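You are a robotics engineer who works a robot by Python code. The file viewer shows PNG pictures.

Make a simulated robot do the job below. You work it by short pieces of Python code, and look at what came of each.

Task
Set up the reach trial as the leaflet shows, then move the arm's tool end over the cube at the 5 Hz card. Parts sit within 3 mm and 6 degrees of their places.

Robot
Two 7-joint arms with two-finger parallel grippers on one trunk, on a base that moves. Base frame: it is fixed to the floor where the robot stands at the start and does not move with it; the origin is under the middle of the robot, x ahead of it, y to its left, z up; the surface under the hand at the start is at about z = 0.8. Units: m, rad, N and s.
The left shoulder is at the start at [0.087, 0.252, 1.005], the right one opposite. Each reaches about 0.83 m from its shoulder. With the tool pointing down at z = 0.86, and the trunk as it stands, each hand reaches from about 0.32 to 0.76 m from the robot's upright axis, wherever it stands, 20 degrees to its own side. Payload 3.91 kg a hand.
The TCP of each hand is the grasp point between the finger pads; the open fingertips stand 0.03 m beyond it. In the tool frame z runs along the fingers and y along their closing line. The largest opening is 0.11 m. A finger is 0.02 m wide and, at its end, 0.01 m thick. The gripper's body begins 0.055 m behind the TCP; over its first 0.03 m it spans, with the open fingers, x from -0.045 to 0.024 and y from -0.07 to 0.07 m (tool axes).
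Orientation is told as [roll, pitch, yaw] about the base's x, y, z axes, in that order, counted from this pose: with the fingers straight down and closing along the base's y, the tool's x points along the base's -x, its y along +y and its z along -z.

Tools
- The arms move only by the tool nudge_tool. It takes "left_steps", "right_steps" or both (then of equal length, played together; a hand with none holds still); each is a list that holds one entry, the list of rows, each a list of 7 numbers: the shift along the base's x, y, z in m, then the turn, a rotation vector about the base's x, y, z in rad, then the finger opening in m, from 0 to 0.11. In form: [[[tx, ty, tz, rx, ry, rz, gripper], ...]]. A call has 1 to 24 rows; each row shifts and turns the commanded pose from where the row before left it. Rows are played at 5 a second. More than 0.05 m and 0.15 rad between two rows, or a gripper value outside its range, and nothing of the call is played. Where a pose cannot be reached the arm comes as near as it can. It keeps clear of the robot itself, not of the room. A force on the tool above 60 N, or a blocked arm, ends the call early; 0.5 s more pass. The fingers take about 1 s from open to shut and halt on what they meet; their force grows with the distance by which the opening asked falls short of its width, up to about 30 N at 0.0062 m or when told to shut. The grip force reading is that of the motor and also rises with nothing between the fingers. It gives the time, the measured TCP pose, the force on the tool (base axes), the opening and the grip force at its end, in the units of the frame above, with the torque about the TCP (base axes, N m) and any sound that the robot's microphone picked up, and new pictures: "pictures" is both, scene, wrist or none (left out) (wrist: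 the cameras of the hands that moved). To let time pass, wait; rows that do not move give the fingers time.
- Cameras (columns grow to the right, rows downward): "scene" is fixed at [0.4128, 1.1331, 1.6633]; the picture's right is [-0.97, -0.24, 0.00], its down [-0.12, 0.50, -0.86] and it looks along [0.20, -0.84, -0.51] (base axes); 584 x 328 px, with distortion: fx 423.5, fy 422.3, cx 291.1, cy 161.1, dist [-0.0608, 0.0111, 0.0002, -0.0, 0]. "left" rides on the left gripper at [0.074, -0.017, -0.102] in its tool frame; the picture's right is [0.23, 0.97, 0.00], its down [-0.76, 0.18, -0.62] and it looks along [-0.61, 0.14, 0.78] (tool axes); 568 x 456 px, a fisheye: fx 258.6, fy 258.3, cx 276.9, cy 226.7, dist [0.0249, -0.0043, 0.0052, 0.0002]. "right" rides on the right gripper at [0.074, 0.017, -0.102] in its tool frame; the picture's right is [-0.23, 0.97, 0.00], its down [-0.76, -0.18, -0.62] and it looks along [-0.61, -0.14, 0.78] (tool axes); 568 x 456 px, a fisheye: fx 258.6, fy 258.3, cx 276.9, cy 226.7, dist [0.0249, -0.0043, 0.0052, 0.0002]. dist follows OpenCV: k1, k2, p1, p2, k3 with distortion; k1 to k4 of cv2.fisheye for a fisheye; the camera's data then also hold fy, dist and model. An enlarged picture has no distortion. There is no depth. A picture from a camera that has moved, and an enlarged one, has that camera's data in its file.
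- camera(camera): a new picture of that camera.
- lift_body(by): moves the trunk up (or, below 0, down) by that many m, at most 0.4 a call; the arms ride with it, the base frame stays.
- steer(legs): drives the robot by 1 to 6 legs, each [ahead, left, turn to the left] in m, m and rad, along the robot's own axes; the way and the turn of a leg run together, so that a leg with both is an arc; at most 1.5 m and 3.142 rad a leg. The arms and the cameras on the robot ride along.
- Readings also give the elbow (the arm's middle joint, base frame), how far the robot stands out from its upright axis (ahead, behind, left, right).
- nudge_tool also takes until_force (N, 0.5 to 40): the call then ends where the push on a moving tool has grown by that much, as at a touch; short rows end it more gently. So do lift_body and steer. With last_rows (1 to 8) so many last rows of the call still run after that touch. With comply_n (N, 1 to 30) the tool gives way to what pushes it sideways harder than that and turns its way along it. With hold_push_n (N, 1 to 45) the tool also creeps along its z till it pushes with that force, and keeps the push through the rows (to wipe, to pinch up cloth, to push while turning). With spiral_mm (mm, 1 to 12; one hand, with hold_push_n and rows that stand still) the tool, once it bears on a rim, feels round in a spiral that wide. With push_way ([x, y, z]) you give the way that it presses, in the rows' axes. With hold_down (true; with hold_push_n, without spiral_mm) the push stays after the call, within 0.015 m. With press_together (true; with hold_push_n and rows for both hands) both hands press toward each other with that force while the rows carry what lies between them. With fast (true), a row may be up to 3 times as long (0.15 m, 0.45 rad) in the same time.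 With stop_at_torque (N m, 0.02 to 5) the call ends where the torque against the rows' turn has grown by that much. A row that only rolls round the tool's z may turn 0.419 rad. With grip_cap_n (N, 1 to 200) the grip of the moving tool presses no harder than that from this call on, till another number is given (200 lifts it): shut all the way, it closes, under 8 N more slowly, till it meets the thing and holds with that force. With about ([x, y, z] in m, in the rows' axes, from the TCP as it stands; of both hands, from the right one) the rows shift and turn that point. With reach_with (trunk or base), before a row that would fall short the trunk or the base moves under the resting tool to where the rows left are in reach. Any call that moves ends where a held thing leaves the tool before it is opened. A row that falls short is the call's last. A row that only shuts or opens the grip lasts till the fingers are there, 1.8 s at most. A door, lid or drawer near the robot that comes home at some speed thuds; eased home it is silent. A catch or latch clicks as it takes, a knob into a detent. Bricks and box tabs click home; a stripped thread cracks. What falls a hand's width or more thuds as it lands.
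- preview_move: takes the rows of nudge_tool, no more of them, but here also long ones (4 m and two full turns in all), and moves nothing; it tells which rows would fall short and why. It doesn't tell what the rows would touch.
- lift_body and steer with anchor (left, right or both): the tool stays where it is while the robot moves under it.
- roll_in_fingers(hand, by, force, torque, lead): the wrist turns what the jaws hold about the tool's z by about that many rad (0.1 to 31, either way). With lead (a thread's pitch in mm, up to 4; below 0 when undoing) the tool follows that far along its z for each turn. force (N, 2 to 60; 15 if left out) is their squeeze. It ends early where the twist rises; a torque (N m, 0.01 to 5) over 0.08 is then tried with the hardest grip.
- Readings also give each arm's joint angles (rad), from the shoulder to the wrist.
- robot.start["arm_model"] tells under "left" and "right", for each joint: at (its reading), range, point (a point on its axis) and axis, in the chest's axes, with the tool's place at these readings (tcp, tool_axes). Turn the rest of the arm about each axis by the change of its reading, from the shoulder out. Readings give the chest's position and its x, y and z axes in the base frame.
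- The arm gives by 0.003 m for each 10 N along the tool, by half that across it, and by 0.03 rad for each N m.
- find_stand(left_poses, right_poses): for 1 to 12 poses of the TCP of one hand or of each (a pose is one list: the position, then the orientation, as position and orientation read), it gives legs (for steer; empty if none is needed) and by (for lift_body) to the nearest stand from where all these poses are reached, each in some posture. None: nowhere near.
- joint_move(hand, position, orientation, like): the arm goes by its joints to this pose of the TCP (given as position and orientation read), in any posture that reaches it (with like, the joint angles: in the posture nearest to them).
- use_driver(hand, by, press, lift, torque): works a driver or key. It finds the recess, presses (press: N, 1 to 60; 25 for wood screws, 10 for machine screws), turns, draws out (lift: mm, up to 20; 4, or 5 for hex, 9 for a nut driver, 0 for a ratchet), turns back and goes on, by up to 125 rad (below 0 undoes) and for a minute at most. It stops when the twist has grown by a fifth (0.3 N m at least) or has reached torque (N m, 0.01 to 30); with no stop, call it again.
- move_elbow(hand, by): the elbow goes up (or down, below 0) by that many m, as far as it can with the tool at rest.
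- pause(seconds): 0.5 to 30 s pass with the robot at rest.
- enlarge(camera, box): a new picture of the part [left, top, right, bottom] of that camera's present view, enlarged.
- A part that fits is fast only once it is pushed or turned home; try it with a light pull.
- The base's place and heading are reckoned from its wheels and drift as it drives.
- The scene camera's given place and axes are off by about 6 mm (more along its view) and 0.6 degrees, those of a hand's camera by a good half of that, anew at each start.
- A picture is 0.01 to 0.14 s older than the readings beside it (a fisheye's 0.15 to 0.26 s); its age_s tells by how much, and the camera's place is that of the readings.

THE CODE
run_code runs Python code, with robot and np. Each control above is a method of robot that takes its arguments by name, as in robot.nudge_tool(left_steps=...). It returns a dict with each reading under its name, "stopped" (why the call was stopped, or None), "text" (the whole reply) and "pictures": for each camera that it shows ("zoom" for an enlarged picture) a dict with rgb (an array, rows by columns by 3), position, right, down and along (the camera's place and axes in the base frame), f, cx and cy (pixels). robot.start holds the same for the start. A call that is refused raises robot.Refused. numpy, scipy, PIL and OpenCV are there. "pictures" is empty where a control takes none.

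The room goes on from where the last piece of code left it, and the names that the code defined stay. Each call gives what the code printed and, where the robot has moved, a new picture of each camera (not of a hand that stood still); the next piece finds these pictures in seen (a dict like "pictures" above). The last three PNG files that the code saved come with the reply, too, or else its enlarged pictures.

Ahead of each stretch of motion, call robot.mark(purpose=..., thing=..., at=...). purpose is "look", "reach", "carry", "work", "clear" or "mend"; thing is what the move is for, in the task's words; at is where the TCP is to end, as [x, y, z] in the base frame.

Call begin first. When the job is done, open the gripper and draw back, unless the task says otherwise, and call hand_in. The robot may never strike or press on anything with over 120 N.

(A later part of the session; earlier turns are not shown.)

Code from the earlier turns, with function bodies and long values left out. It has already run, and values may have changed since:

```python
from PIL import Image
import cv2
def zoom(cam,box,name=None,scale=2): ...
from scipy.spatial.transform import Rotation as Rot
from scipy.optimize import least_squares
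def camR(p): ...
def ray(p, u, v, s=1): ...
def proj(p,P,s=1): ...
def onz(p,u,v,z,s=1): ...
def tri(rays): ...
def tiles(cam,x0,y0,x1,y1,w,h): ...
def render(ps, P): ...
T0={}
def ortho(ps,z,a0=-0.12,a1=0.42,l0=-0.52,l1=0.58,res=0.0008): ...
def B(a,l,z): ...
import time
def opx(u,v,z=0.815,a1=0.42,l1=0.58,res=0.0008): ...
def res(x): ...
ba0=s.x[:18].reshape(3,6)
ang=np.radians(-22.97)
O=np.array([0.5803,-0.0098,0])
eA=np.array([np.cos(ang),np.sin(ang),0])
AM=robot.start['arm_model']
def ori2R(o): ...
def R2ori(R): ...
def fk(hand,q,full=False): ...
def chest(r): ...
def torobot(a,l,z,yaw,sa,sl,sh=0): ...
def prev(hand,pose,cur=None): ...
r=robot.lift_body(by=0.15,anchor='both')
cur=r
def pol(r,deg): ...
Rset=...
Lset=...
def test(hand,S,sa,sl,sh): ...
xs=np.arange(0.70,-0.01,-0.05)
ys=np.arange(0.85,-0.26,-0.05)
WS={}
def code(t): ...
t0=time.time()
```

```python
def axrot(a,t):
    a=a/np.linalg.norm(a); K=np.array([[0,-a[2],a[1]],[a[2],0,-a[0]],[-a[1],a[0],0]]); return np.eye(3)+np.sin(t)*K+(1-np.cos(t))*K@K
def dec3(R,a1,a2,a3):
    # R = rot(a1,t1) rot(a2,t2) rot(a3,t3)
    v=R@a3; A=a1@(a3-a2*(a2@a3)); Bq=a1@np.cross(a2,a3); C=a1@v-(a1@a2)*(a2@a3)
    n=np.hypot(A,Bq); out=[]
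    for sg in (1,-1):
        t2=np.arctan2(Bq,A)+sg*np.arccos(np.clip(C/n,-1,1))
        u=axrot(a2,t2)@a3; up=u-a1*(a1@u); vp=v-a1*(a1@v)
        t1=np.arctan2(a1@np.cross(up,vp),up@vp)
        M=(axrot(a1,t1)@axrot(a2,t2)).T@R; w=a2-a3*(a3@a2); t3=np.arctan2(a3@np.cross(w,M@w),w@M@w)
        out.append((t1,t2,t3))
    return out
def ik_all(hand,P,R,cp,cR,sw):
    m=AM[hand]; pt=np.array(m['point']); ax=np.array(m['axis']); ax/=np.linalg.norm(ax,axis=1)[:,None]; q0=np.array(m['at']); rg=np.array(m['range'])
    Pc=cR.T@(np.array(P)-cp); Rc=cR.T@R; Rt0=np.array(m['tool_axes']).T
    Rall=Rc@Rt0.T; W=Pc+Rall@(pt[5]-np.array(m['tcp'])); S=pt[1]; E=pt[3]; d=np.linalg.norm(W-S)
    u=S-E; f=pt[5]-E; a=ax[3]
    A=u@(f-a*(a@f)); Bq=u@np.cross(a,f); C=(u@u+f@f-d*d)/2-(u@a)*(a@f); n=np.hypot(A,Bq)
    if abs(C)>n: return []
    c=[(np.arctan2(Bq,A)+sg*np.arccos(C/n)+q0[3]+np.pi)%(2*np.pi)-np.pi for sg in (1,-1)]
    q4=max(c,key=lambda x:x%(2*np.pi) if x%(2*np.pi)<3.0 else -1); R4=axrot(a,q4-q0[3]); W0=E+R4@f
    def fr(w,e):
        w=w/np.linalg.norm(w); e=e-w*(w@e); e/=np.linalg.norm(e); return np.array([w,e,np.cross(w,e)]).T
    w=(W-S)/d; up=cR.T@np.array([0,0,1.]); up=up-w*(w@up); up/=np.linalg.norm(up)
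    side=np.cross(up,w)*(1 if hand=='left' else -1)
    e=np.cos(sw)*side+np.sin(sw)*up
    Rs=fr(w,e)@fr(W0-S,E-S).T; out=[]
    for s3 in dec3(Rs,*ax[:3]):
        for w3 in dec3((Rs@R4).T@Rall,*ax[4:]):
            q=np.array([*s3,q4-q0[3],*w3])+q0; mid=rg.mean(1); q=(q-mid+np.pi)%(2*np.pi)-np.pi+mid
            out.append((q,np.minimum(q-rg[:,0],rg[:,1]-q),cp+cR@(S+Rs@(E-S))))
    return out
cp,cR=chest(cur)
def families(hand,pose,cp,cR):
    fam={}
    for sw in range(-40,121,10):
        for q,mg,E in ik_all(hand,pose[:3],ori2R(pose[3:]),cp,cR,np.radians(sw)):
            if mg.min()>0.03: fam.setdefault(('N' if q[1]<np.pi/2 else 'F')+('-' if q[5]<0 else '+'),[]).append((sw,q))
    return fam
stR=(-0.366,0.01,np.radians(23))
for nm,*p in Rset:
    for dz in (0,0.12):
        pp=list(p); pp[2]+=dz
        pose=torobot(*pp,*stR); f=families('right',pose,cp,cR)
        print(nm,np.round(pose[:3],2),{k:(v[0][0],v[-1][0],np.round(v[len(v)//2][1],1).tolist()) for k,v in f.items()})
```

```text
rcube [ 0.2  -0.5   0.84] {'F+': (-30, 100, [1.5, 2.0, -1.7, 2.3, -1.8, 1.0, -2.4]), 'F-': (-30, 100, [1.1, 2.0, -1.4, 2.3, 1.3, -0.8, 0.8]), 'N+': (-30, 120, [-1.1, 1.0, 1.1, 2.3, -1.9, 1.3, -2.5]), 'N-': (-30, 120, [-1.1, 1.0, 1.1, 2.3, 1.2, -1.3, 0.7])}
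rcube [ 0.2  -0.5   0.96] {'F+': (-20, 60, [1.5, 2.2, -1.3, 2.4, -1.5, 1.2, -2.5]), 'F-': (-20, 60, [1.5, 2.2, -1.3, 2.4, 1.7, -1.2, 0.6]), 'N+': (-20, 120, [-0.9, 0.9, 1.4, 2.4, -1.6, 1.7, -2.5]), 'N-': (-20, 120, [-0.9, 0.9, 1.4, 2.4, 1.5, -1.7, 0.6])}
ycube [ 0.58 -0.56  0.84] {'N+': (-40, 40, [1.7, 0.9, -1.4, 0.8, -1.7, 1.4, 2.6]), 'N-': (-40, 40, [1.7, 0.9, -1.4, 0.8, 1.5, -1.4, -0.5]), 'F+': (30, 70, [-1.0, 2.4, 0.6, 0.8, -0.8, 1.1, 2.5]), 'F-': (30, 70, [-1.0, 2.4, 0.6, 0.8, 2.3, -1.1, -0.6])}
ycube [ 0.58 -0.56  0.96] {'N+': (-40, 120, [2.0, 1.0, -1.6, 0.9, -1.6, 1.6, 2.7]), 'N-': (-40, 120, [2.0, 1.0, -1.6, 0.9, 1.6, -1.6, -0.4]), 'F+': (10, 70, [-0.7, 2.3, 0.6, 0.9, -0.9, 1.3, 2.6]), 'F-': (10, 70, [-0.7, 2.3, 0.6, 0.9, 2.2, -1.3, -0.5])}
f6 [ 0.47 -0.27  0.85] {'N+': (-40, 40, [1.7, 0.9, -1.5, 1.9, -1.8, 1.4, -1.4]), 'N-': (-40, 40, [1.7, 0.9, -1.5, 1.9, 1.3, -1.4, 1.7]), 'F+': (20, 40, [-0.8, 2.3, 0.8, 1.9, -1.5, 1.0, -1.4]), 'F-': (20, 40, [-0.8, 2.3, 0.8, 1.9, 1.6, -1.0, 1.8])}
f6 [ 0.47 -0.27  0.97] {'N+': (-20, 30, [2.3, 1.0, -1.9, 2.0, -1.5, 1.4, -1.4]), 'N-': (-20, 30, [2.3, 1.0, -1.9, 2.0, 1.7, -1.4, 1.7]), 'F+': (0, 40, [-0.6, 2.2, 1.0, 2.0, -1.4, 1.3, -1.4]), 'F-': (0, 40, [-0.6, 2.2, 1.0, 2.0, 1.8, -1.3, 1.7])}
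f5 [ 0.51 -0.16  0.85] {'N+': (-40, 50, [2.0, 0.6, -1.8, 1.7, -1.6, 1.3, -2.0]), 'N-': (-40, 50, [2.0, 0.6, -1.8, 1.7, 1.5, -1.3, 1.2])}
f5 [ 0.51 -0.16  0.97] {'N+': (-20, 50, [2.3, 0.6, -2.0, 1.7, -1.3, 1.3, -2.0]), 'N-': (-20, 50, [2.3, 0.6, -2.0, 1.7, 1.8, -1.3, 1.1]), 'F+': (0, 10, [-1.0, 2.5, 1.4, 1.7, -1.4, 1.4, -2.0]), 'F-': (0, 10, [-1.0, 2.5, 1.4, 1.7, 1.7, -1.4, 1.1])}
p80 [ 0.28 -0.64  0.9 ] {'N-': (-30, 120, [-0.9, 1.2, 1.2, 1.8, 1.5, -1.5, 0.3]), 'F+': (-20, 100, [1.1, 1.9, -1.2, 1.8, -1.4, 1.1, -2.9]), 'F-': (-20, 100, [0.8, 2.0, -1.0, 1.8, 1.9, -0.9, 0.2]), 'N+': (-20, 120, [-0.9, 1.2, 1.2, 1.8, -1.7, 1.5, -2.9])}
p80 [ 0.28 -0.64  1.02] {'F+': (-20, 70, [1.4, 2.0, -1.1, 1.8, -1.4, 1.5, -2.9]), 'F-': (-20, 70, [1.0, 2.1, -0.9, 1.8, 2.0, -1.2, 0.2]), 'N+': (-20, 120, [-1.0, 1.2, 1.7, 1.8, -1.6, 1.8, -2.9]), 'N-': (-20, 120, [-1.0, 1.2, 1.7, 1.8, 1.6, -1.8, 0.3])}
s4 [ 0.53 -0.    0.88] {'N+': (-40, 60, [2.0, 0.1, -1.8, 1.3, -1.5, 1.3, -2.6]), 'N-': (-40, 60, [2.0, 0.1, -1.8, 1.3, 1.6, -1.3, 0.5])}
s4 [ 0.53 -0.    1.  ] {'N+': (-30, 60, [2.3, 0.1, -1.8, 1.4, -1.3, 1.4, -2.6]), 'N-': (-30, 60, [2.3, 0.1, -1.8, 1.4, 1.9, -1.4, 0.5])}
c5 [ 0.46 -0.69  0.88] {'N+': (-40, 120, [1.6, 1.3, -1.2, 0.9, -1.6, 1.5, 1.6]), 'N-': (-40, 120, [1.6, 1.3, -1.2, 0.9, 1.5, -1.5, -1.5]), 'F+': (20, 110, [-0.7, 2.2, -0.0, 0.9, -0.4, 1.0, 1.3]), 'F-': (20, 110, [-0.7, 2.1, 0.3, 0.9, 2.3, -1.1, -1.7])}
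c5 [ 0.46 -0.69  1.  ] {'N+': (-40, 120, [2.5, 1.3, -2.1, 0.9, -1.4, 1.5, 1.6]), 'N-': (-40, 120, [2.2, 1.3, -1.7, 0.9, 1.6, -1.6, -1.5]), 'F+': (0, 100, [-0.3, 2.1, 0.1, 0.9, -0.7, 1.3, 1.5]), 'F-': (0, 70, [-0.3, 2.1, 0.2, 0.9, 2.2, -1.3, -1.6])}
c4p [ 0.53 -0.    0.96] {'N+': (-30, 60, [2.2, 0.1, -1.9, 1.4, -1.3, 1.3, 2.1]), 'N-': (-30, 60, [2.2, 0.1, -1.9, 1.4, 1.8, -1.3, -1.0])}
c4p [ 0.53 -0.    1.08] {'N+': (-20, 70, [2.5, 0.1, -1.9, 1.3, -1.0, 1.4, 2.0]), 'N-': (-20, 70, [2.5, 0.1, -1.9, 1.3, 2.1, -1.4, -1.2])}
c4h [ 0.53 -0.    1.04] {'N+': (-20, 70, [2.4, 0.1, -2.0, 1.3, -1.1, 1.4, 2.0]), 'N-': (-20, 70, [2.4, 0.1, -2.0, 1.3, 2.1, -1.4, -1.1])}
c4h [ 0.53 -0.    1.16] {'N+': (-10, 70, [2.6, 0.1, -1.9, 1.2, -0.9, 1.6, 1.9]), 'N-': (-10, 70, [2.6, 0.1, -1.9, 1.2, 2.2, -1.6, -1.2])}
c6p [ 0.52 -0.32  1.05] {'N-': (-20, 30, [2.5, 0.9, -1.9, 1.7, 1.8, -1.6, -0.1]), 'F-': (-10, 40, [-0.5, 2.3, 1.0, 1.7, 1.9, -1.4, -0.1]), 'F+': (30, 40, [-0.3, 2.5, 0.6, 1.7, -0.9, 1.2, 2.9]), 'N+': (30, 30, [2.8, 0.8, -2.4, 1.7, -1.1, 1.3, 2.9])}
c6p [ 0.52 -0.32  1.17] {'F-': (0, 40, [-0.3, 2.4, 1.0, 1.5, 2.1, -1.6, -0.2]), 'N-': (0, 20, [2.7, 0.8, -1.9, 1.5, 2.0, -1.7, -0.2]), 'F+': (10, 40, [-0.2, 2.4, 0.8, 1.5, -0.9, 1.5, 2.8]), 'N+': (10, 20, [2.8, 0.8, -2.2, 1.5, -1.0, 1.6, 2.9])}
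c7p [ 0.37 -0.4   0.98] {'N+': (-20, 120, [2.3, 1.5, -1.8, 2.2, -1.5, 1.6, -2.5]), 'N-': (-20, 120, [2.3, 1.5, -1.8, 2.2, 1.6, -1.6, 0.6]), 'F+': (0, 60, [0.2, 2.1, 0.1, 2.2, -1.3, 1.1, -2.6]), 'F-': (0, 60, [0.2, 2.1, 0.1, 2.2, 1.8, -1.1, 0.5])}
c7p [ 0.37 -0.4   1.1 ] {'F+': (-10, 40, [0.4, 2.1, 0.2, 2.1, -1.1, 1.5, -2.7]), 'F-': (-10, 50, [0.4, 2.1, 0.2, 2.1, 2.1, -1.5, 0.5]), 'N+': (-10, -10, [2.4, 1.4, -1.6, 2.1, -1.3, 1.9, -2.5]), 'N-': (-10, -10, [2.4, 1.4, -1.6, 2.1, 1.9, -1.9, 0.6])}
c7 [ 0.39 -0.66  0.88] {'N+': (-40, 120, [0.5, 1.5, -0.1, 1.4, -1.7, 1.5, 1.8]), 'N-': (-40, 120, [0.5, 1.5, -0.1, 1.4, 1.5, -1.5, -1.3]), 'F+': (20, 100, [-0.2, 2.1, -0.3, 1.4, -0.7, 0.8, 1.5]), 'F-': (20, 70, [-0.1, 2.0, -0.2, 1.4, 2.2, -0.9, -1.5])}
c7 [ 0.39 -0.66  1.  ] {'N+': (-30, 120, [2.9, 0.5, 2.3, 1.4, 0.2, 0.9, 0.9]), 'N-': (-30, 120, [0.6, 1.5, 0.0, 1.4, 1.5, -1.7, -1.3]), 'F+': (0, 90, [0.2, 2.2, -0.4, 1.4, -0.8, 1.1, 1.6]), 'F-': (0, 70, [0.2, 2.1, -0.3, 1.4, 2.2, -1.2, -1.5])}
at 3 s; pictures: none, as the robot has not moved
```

```python
robot.mark(purpose='reach',thing='red cube',at=[0.442,-0.356,0.842])
r=robot.steer(legs=[[0.243,0.141,0.0]])
print(r['text']); cur=r
```

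```text
time: 4.7
left_position: [0.601, 0.2189, 1.1135]
left_orientation: [-0.002, 0.004, -0.003]
left_wrist_force: [0.4, 0.1, -0.1]
left_wrist_torque: [-0.03, 0.05, 0.0]
left_grip_width: 0.1103
left_grip_force: 0.1
left_joint angles: [2.258, 0.468, -1.321, 2.072, 1.943, -1.77, 1.669]
left_elbow: [0.6025, 0.5175, 1.2326]
right_position: [0.7046, -0.1704, 1.1531]
right_orientation: [-0.001, 0.002, 0.0]
right_wrist_force: [0.1, 0.7, 0.4]
right_wrist_torque: [-0.03, 0.04, -0.04]
right_grip_width: 0.1101
right_grip_force: 0.0
right_joint angles: [-0.021, 2.381, 0.63, 1.787, 2.262, -1.433, 0.606]
right_elbow: [0.4337, -0.3297, 1.365]
trunk travel left (down, up): [-0.413, 0.101]
robot x, y, heading: [0.2421, 0.1425, 0.002]
stands out: [0.515, 0.284, 0.444, 0.548]
chest position: [0.2847, 0.1431, 1.1591]
chest axes: [[0.902, -0.0017, -0.4316], [0.0012, 1.0, -0.0014], [0.4316, 0.0008, 0.902]]
at 5 s; pictures: scene, right, left
```

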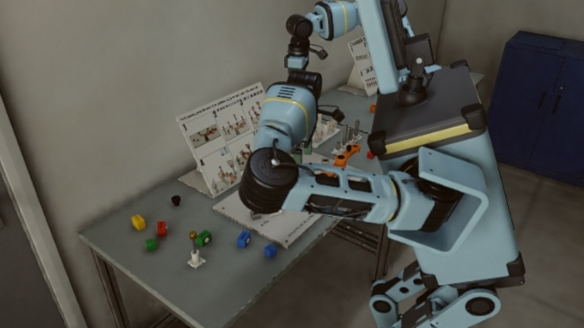

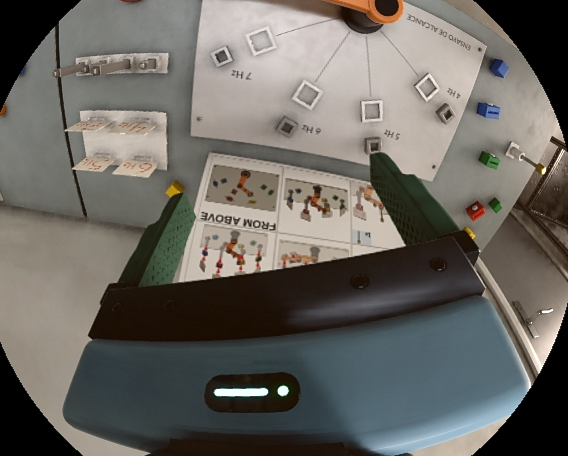

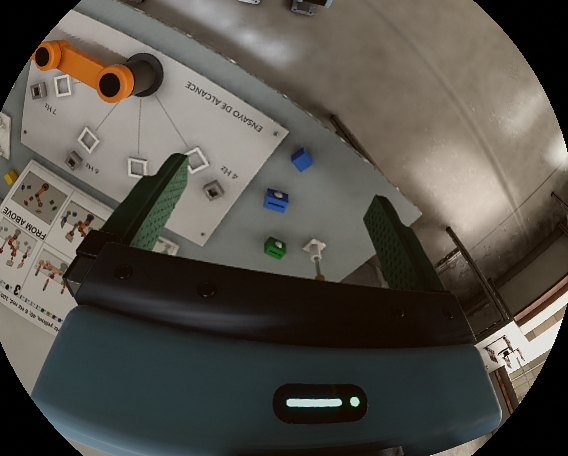

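```python
T1={}
T1['right']=tiles('right',40,0,560,270,94,94)
T1['left']=tiles('left',0,0,400,330,94,94)
cur1=cur
def vcam(p,C,half,n=500,up=None):
    # virtual pinhole from camera p, looking at C
    o=np.array(p['position'],float); z=np.array(C,float)-o; d=np.linalg.norm(z); z/=d
    up=np.array([0,0,1.]) if up is None else np.array(up,float)
    x=np.cross(z,up); 
    if np.linalg.norm(x)<1e-3: x=np.cross(z,eA)
    x/=np.linalg.norm(x); y=np.cross(z,x)
    return {'position':o,'right':x,'down':y,'along':z,'f':n/2/half*d,'cx':(n-1)/2,'cy':(n-1)/2}
def view(ps,C,half,n=500,up=None):
    v=vcam(ps[0],C,half,n,up); g=np.stack(np.meshgrid(np.arange(n),np.arange(n)),-1).astype(float)
    P=v['position']+((g[...,:1]-v['cx'])*v['right']+(g[...,1:]-v['cy'])*v['down'])/v['f']+v['along']
    v['rgb']=render(ps,P); return v
def sheet(ims,name,cols=3):
    ims=[i['rgb'] if isinstance(i,dict) else i for i in ims]
    while len(ims)%cols: ims.append(np.zeros_like(ims[0]))
    Image.fromarray(np.vstack([np.hstack(ims[i:i+cols]) for i in range(0,len(ims),cols)])).save(name)
Image.fromarray(ortho(T1['right'],0.813,a1=0.46)).save('a.png'); Image.fromarray(ortho(T1['left'],0.813,a1=0.46)).save('b.png')
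sheet([view(T1['right'],B(*pol(0.245,-20),0.82),0.025),view(T1['right'],B(*pol(0.175,-20),0.815),0.03),view(T1['right'],B(*pol(0.245,60),0.82),0.025),
       view(T1['left'],B(*pol(0.245,60),0.82),0.025),view(T1['left'],B(*pol(0.175,20),0.815),0.03),view(T1['left'],B(0.07,0.305,0.82),0.035)],'c.png')
```

```text
at 5 s; pictures: a.png, b.png, c.png
```

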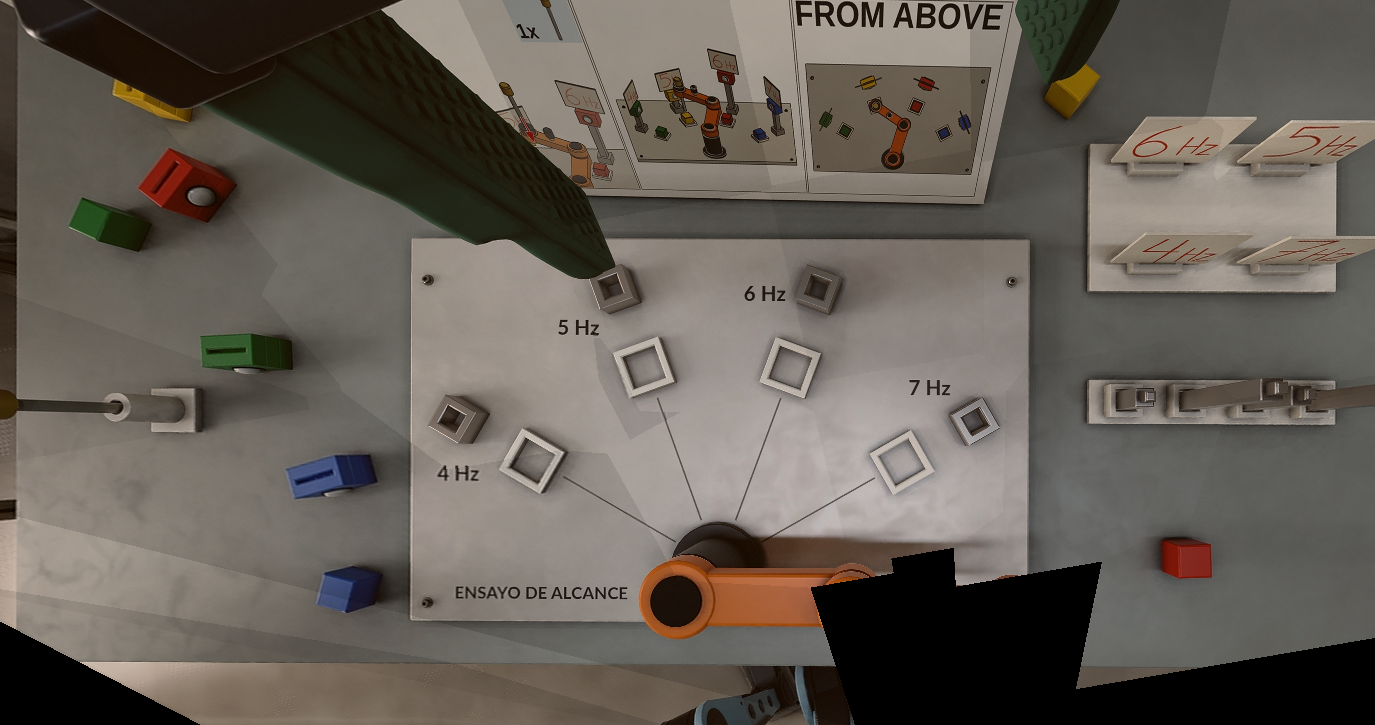

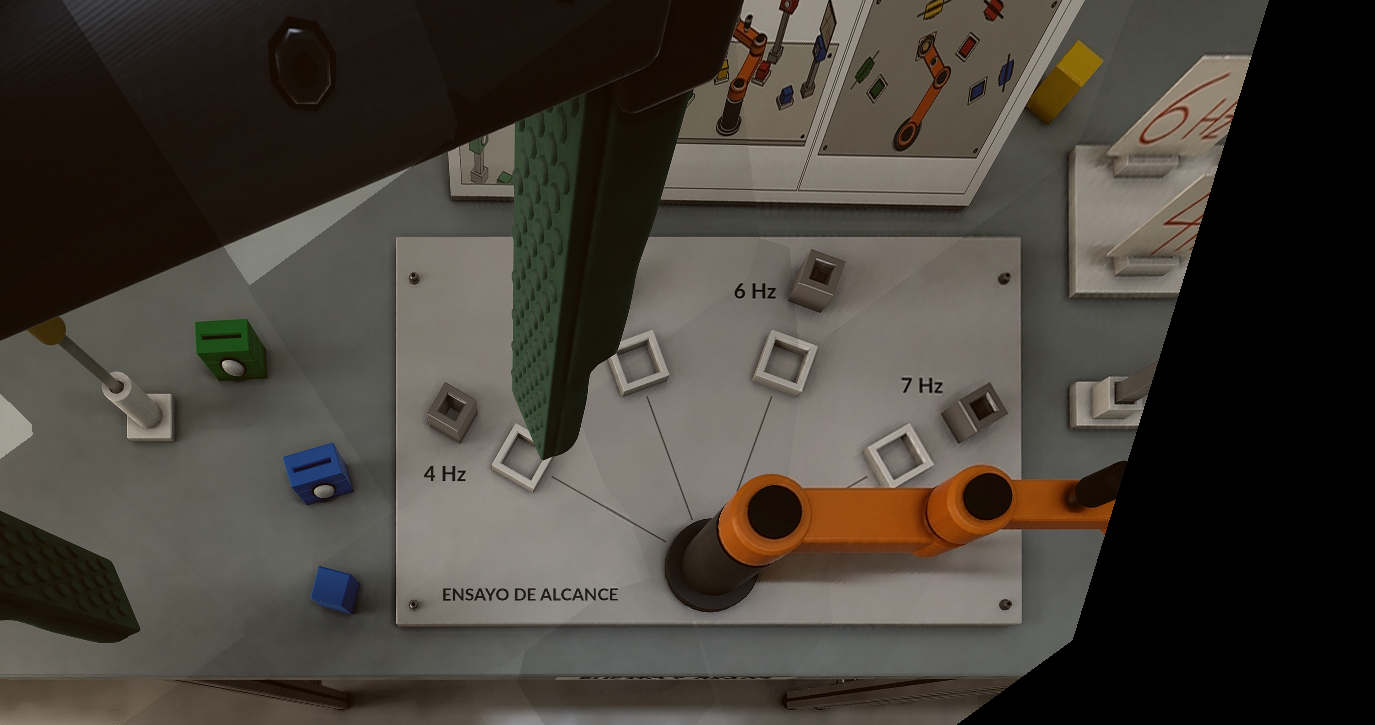

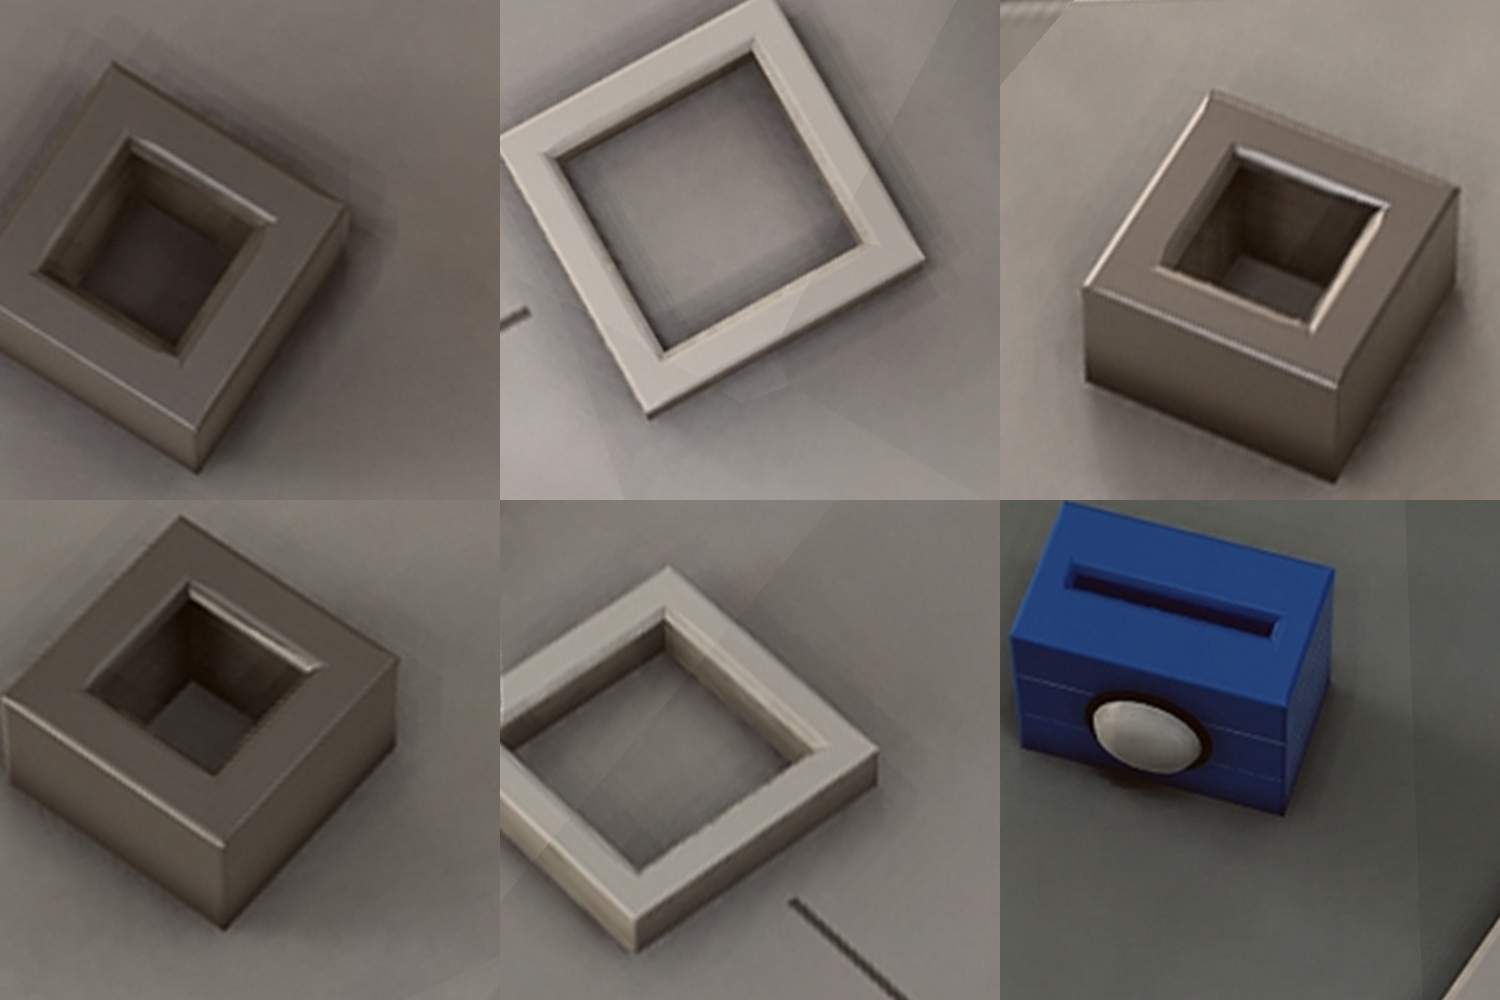

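```python
from scipy.ndimage import gaussian_filter, gaussian_filter1d, map_coordinates
def Tm(R,p):
    T=np.eye(4); T[:3,:3]=R; T[:3,3]=p; return T
def Tv(x): return Tm(Rot.from_rotvec(x[3:6]).as_matrix(),x[:3])
def Tz(x,y,th,z=0): return Tm(axrot(np.array([0,0,1.]),th),[x,y,z])
inv=np.linalg.inv
def tcpT(r,h): return Tm(ori2R(r[h+'_orientation']),r[h+'_position'])
def camT(p): return Tm(camR(p),p['position'])
for h in ['left','right']:
    for rr,p in [(robot.start,T0[h][0]),(cur1,T1[h][0])]:
        M=inv(tcpT(rr,h))@camT(p); print(h,M[:3,3],Rot.from_matrix(M[:3,:3]).as_rotvec())
def nomM(h):
    s=1 if h=='right' else -1
    al=np.array([-0.074,-0.017*s,0.0952]); 
    Ms=[inv(tcpT(rr,h))@camT(p) for rr,p in [(robot.start,T0[h][0]),(cur1,T1[h][0])]]
    return Tm(Rot.from_matrix([m[:3,:3] for m in Ms]).mean().as_matrix(),np.mean([m[:3,3] for m in Ms],0))
MN={h:nomM(h) for h in ['left','right']}
class Shot:
    def __init__(s,cam,tl,stand,name=''):
        s.cam=cam; s.tiles=tl; s.stand=stand; s.name=name; s.Tc=camT(tl[0]); s.T=None; s.obs={}
        s.tcp=s.Tc@inv(MN[cam]) if cam!='scene' else None
    def ps(s,T=None):
        T=s.T if T is None else T
        return [dict(t,position=T[:3,3],right=T[:3,0],down=T[:3,1],along=T[:3,2]) for t in s.tiles]
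# W = board frame (a,l,z); ST[k] maps reported base frame -> W
ST={0:np.array([0,0,0.]),1:np.array([0,0,0.])}
Twb=inv(Tz(O[0],O[1],ang))
def SW(k): return Tz(*ST[k])@Twb
CAL={'left':np.zeros(6),'right':np.zeros(6)}
def pred(s): return SW(s.stand)@s.Tc@Tv(CAL[s.cam])
shots=[Shot('scene',T0['scene'],0,'S0'),Shot('right',T0['right'],0,'R0'),Shot('left',T0['left'],0,'L0'),Shot('right',T1['right'],1,'R1'),Shot('left',T1['left'],1,'L1')]
for s,c in zip(shots,[0,1,2,1,2]):
    s.T=Twb@Tm(Rot.from_rotvec(ba0[c,3:]).as_matrix()@s.Tc[:3,:3],s.Tc[:3,3]+ba0[c,:3])
ZB=0.8134
def orthoW(ps,z,ca,cl,ha,hl,res):
    a=ca+np.arange(round(ha/res),-round(ha/res)-1,-1)*res; l=cl+np.arange(round(hl/res),-round(hl/res)-1,-1)*res
    P=np.stack(np.broadcast_arrays(a[:,None],l[None,:],np.array(z)),-1)
    return render(ps,P.astype(float))
Image.fromarray(orthoW(shots[3].ps(),ZB,0.11,0,0.18,0.28,0.0004)).save('a.png')
Image.fromarray(orthoW(shots[4].ps(),ZB,0.11,0,0.18,0.28,0.0004)).save('b.png')
```

```text
left [ 0.0734 -0.0184 -0.1033] [-0.5698 -0.4492  1.2895]
left [ 0.0729 -0.018  -0.1036] [-0.5687 -0.4507  1.2844]
right [ 0.0739  0.0155 -0.1006] [-0.4776 -0.6035  1.7223]
right [ 0.073   0.0171 -0.1   ] [-0.476  -0.6041  1.7229]
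at 5 s; pictures: a.png, b.png
```

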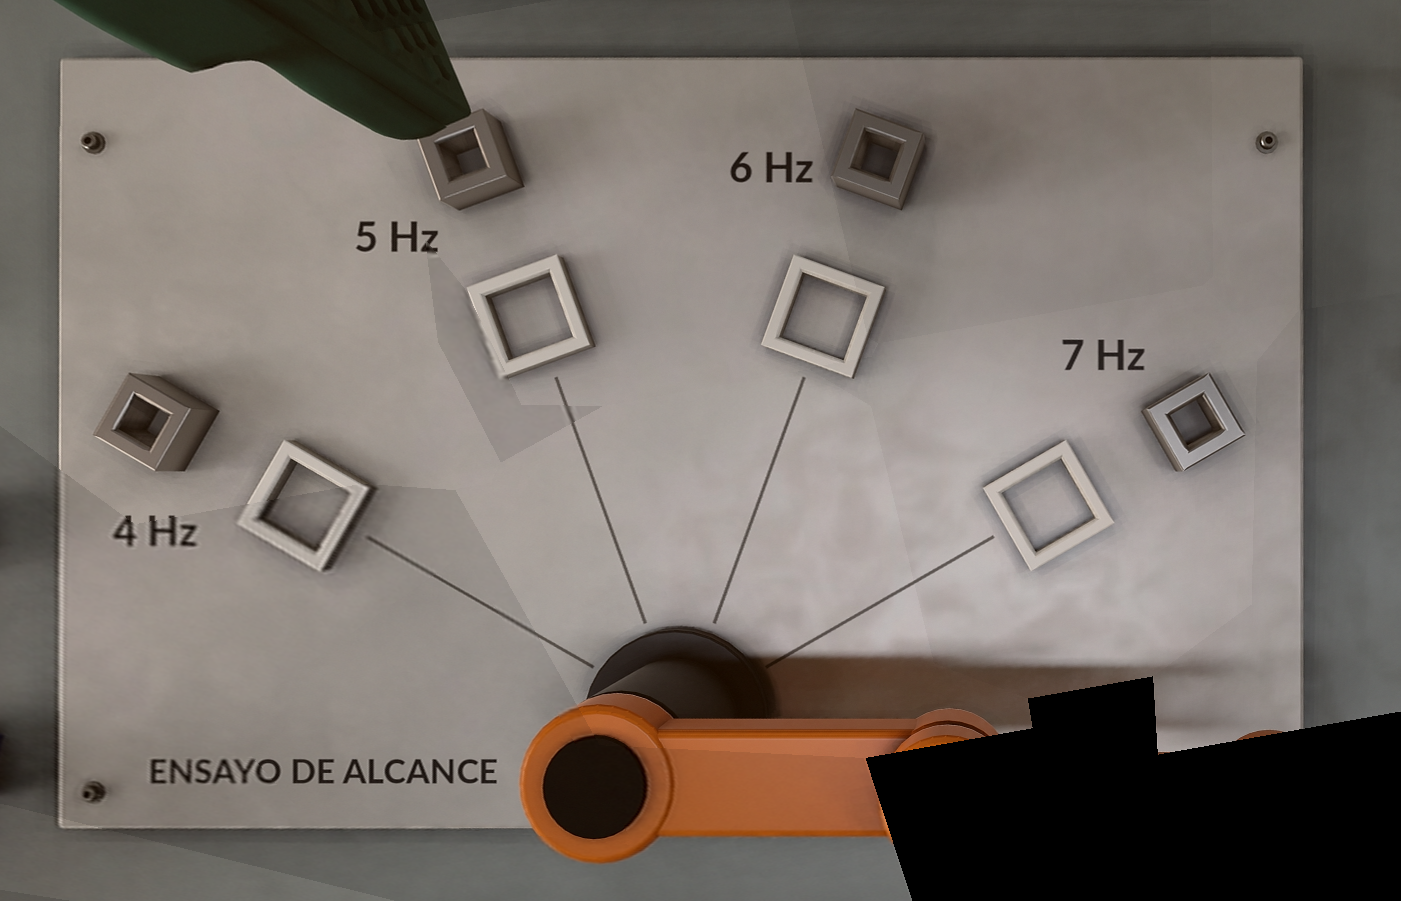

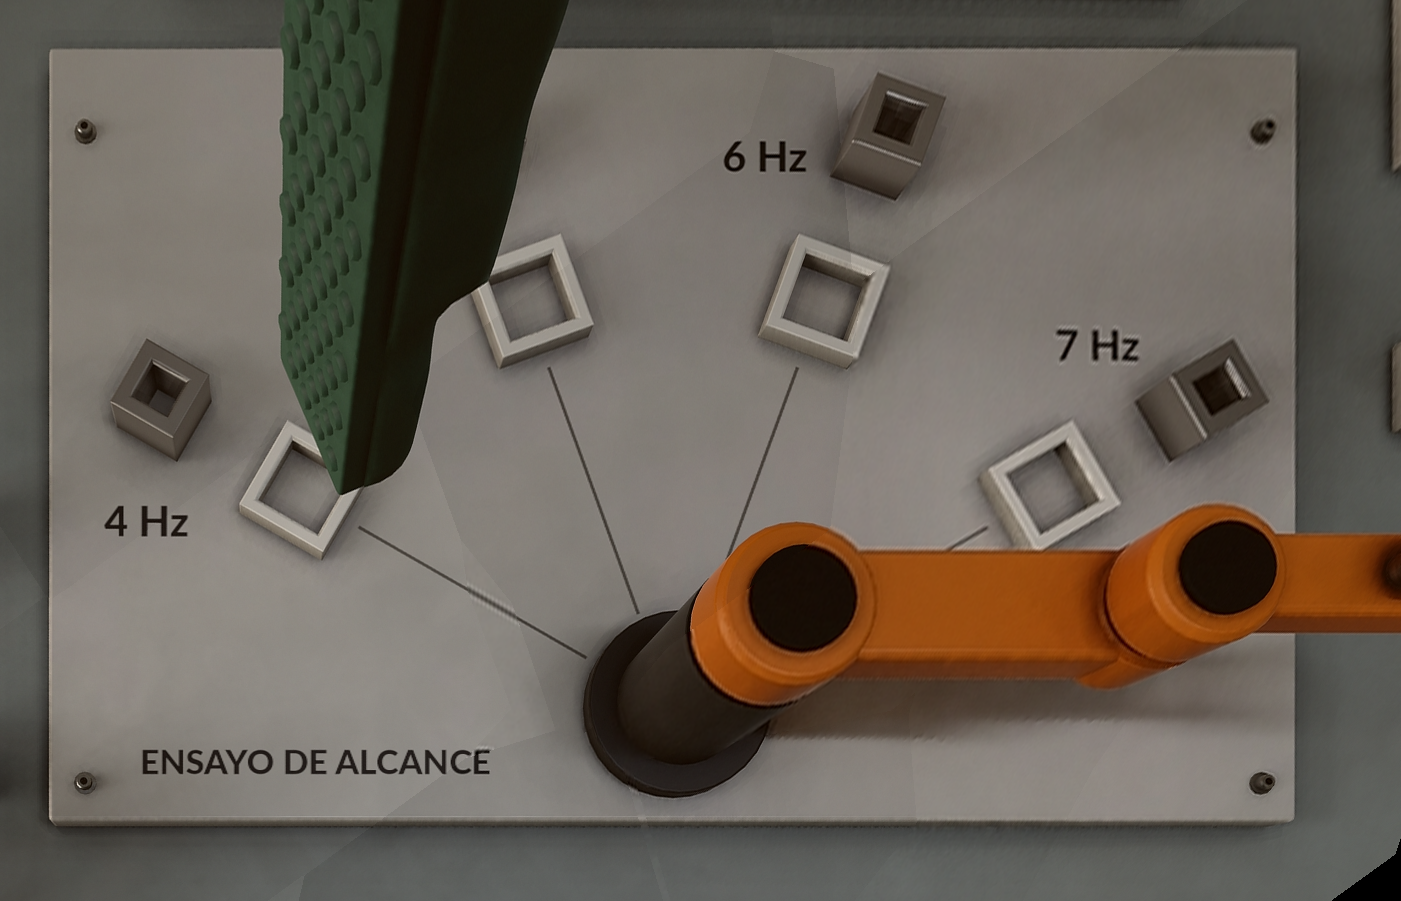

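```python
def best_tile(ps,pts,mg=2):
    pts=np.atleast_2d(pts); b=None
    for p in ps:
        if (((pts-p['position'])@camR(p))[:,2]<=0).any(): continue
        uv=proj(p,pts); h,w=p['rgb'].shape[:2]
        m=min(uv[:,0].min(),uv[:,1].min(),w-1-uv[:,0].max(),h-1-uv[:,1].max())
        if m>mg and (b is None or p['f']>b['f']): b=p
    return b
def render(ps,P):
    H,W,_=P.shape; out=np.zeros((H,W,3),np.uint8); best=np.full((H,W),-1e9)
    for p in ps:
        uv=proj(p,P.reshape(-1,3)).reshape(H,W,2).astype(np.float32)
        zc=((P-p['position'])@camR(p))[...,2]
        h,w=p['rgb'].shape[:2]
        m=np.minimum(np.minimum(uv[...,0],w-1-uv[...,0]),np.minimum(uv[...,1],h-1-uv[...,1]))
        ok=(m>1)&(p['f']>best)&(zc>0)
        if not ok.any(): continue
        im=cv2.remap(p['rgb'],uv[...,0],uv[...,1],cv2.INTER_CUBIC)
        out[ok]=im[ok]; best[ok]=p['f']
    return out
def px2(u,v): return np.array([0.11+(450-v)*0.0004,(700-u)*0.0004])
# patches: centre px in R1 and in L1 pictures, half sizes (a,l)
PA={'4':((155,531),(146,521),(0.009,0.019)),'5':((397,237),None,(0.009,0.019)),'6':((771,167),(765,156),(0.009,0.018)),'7':((1103,354),(1097,345),(0.009,0.019)),
    'E':((190,770),(182,761),(0.008,0.019)),'D':((312,770),(304,761),(0.008,0.02)),'C':((452,770),(445,761),(0.008,0.02)),
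    'l4':((371,539),(363,529),(0.005,0.005)),'l5':((557,381),(550,371),(0.005,0.005)),'l6':((803,381),(796,371),(0.005,0.005)),'l7':((990,539),(984,529),(0.005,0.005)),
    'i5':((644,619),(637,609),(0.004,0.004)),'i6':((716,619),None,(0.004,0.004))}
RES=0.0002
def hp(im):
    g=im.astype(np.float32).mean(2); g=np.log(g+8); return gaussian_filter(g,1.0)-gaussian_filter(g,12)
def opatch(ps,c,h,pad):
    cs=np.array([[c[0]+i*(h[0]+pad),c[1]+j*(h[1]+pad),ZB] for i in (-1,1) for j in (-1,1)])
    t=best_tile(ps,cs); 
    return orthoW([t] if t is not None and t['f']>0.6*max(p['f'] for p in ps) else ps,ZB,c[0],c[1],h[0]+pad,h[1]+pad,RES)
def match(s,n,pad=0.006,T=None):
    c,h,tp=TP[n]; T=s.T if T is None else T; im=opatch(s.ps(T),c,h,pad)
    if (im.sum(2)==0).mean()>0.05: return None
    m=cv2.matchTemplate(hp(im),tp,cv2.TM_CCOEFF_NORMED); iy,ix=np.unravel_index(m.argmax(),m.shape)
    if not(0<iy<m.shape[0]-1 and 0<ix<m.shape[1]-1): return None
    f=lambda a,b,c_:0.5*(a-c_)/(a-2*b+c_)
    dy=iy+f(*m[iy-1:iy+2,ix])-(m.shape[0]-1)/2; dx=ix+f(*m[iy,ix-1:ix+2])-(m.shape[1]-1)/2
    P=np.array([c[0]-dy*RES,c[1]-dx*RES,ZB]); d=T[:3,:3].T@(P-T[:3,3])
    return d/np.linalg.norm(d),m.max(),P[:2]-c
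def mktemplates(src):
    for n,(c,h,_) in list(TP.items()):
        pad=0.003; k=round(pad/RES); TP[n]=(c,h,hp(opatch(shots[src.get(n,3)].ps(),c,h,pad))[k:-k,k:-k].copy())
TP={n:(px2(*v[0]),v[2],None) for n,v in PA.items()}
mktemplates({})
for s in shots:
    s.obs={}
    for n in TP:
        m=match(s,n,0.014)
        if m and m[1]>0.72: s.obs[n]=m[0]
    print(s.name,{n:(round(float(match(s,n,0.014)[1]),2),np.round(match(s,n,0.014)[2]*1000,1).tolist()) for n in s.obs})
```

```text
S0 {'4': (0.95, [-3.8, -8.7]), '5': (0.94, [-4.0, -8.3]), '6': (0.94, [-3.9, -8.5]), '7': (0.95, [-3.6, -9.3]), 'E': (0.95, [-3.5, -8.8]), 'D': (0.97, [-3.5, -8.8]), 'C': (0.95, [-3.4, -8.8]), 'l4': (0.81, [-4.0, -9.2]), 'l5': (0.94, [-4.0, -8.6]), 'l6': (0.97, [-3.9, -8.8]), 'i5': (0.85, [-3.0, -8.6]), 'i6': (0.79, [2.6, -11.0])}
R0 {'4': (0.98, [-3.6, -7.9]), '6': (0.95, [-3.8, -7.8]), '7': (0.99, [-3.6, -7.4]), 'E': (0.99, [-3.4, -7.6]), 'D': (0.99, [-3.4, -7.5]), 'C': (0.97, [-3.4, -7.5]), 'l4': (0.99, [-3.6, -7.8]), 'i5': (0.79, [0.6, -6.1]), 'i6': (0.78, [6.1, -11.0])}
L0 {'4': (0.84, [-3.2, -7.9]), 'E': (0.99, [-3.3, -8.0]), 'D': (0.99, [-3.3, -8.0]), 'C': (0.99, [-3.3, -8.1]), 'l4': (0.99, [-3.2, -7.9]), 'l5': (0.99, [-3.1, -8.0]), 'l6': (0.99, [-3.4, -8.2])}
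R1 {'4': (1.0, [0.0, 0.0]), '5': (1.0, [0.0, 0.0]), '6': (1.0, [0.0, 0.0]), '7': (1.0, [0.0, -0.0]), 'E': (1.0, [0.0, -0.0]), 'D': (1.0, [-0.0, 0.0]), 'C': (1.0, [-0.0, 0.0]), 'l4': (1.0, [-0.0, -0.0]), 'l5': (1.0, [-0.0, -0.0]), 'l6': (1.0, [-0.0, 0.0]), 'l7': (1.0, [-0.0, 0.0]), 'i5': (1.0, [0.0, 0.0]), 'i6': (1.0, [0.0, -0.0])}
L1 {'4': (1.0, [3.8, 3.0]), '6': (0.99, [4.3, 2.6]), '7': (0.98, [3.9, 2.4]), 'E': (0.99, [3.7, 3.0]), 'D': (0.99, [3.7, 3.0]), 'C': (0.98, [3.7, 2.9]), 'l4': (0.99, [3.8, 3.0]), 'l5': (0.99, [3.8, 2.8]), 'l6': (0.99, [3.9, 2.6]), 'l7': (0.99, [3.8, 2.5]), 'i5': (0.89, [4.9, 3.2])}
at 5 s; pictures: none, as the robot has not moved
```

```python
for n in ['i5','i6']: TP.pop(n)
for s in shots:
    for n in ['i5','i6']: s.obs.pop(n,None)
shots[2].obs.pop('4')
def pose_from_marks(s,T=None):
    T=s.T if T is None else T
    def f(x):
        Tn=T@Tv(x); return np.concatenate([np.cross(np.r_[TP[n][0],ZB]-Tn[:3,3],Tn[:3,:3]@d)/1e-4 for n,d in s.obs.items()]+[x[:3]/0.005,x[3:]/0.005])
    s.T=T@Tv(least_squares(f,np.zeros(6),loss='soft_l1').x)
for s in shots: pose_from_marks(s)
mktemplates({k:4 for k in ['4','E','D','C','l4','l5']})
for s in shots:
    for n in list(s.obs): s.obs[n]=match(s,n,0.003)[0]
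def edge_meas(ps,T,P0,P1,w=0.002,step=0.004,trim=0.001,pol=0,mode='edge',occ=None,sig=0.00025):
    # returns list of (dir in camera frame, strength)
    o=T[:3,3]; L=np.linalg.norm(P1-P0); e=(P1-P0)/L; out=[]
    if L<2*trim+0.001: return out
    n=max(1,int(round((L-2*trim)/step))); bs=np.linspace(trim,L-trim,n+1); ds=0.00007
    ss=np.arange(-w-3*sig,w+3*sig+ds/2,ds)
    for i in range(n):
        C=P0+e*(bs[i]+bs[i+1])/2; v=C-o; v/=np.linalg.norm(v); nn=np.cross(v,e)
        if np.linalg.norm(nn)<0.15: continue
        nn/=np.linalg.norm(nn)
        if occ is not None and occ(o,C): continue
        G=(P0+np.linspace(bs[i],bs[i+1],14)[:,None,None]*e+ss[None,:,None]*nn)
        t=best_tile(ps,G[[0,0,-1,-1],[0,-1,0,-1]])
        if t is None: continue
        uv=proj(t,G.reshape(-1,3)).reshape(*G.shape[:2],2).astype(np.float32)
        pr=cv2.remap(t['rgb'],uv[...,0],uv[...,1],cv2.INTER_CUBIC).astype(float).mean(0)
        if mode=='ridge': g=gaussian_filter1d(pr.mean(1),0.0005/ds,order=2)*50
        else:
            gr=gaussian_filter1d(pr,sig/ds,axis=0,order=1)*sig/ds*2.5
            if mode=='chroma':
                ch=pr/(pr.sum(1,keepdims=True)+15)*150; gr=gaussian_filter1d(ch,sig/ds,axis=0,order=1)*sig/ds*2.5
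            g=np.linalg.norm(gr,axis=1)/1.73
            if pol: g=g*(np.sign(gr.sum(1))==pol)
        pk=[j for j in range(1,len(g)-1) if g[j]>=g[j-1] and g[j]>g[j+1] and abs(ss[j])<=w]
        if not pk: continue
        j=max(pk,key=lambda j:g[j]*(1-0.6*(ss[j]/w)**2))
        if g[j]<3: continue
        s_=ss[j]+ds*0.5*(g[j-1]-g[j+1])/(g[j-1]-2*g[j]+g[j+1])
        d=T[:3,:3].T@(C+s_*nn-o); out.append((d/np.linalg.norm(d),g[j]))
    return out
def edge_res(T,P0,P1,D):
    Dw=D@T[:3,:3].T; c=np.cross(P1-P0,Dw); return np.sum(c*(P0-T[:3,3]),-1)/np.linalg.norm(c,axis=-1)
def box_edges(Tb,sx,sy,z0,z1,o,which='all'):
    # visible edges of a box as (tag,P0,P1,silhouette)
    c=np.array([[sx,sy],[-sx,sy],[-sx,-sy],[sx,-sy]])/2; ol=inv(Tb)[:3]@np.r_[o,1]
    vis=[ol[1]>sy/2,ol[0]<-sx/2,ol[1]<-sy/2,ol[0]>sx/2]; top=ol[2]>z1; E=[]
    W=lambda i,z:Tb[:3]@np.r_[c[i%4],z,1]
    for i in range(4):
        if top or vis[i]: E.append((('t',i),W(i,z1),W(i+1,z1),top!=vis[i]))
        if vis[i]: E.append((('b',i),W(i,z0),W(i+1,z0),True))
        if vis[i] or vis[i-1]: E.append((('v',i),W(i,z0),W(i,z1),vis[i]!=vis[i-1]))
    return E
def box_edge(Tb,sx,sy,z0,z1,tag):
    c=np.array([[sx,sy],[-sx,sy],[-sx,-sy],[sx,-sy]])/2; k,i=tag
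    W=lambda i,z:Tb[:3]@np.r_[c[i%4],z,1]
    return {'t':(W(i,z1),W(i+1,z1)),'b':(W(i,z0),W(i+1,z0)),'v':(W(i,z0),W(i,z1))}[k]
def draw(v,segs,col=(0,255,255),pts=None):
    im=v['rgb']=np.ascontiguousarray(v['rgb'])
    for P0,P1 in segs:
        uv=proj(v,[P0,P1])*16; cv2.line(im,tuple(int(x) for x in uv[0]),tuple(int(x) for x in uv[1]),col,1,cv2.LINE_AA,4)
    if pts is not None and len(pts):
        for uv in proj(v,pts)*16: cv2.circle(im,tuple(int(x) for x in uv),24,(255,0,255),-1,cv2.LINE_AA,4)
    return v
DEG={'4':60,'5':20,'6':-20,'7':-60}
# board model: ca,cl,rot, rF,rS,Fo,Fh,So,Sh, a0,a1,half width
gm=np.array([0.0032,0.0075,0,0.170,0.240,0.039,0.006,0.0295,0.016,-0.045,0.263,0.25])
def bparts(g):
    Tb=Tz(g[0],g[1],g[2],ZB); d={}
    for k,dg in DEG.items():
        R=Tb@Tz(0,0,np.radians(dg))
        d['F'+k]=(R@Tz(g[3],0,0),g[5],g[5],0,g[6]); d['S'+k]=(R@Tz(g[4],0,0),g[7],g[7],0,g[8])
    d['B']=(Tb@Tz((g[9]+g[10])/2,0,0),g[10]-g[9],2*g[11],-0.008,0)
    return d
ims=[]
for s,k in [(3,'S6'),(3,'F6'),(3,'S4'),(4,'S4'),(4,'F6'),(0,'S5')]:
    s=shots[s]; b=bparts(gm)[k]; v=view(s.ps(),b[0][:3,3]+[0,0,0.005],0.032)
    ims.append(draw(v,[(e[1],e[2]) for e in box_edges(*b,s.T[:3,3])]))
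sheet(ims,'a.png')
```

```text
at 5 s; pictures: a.png
```

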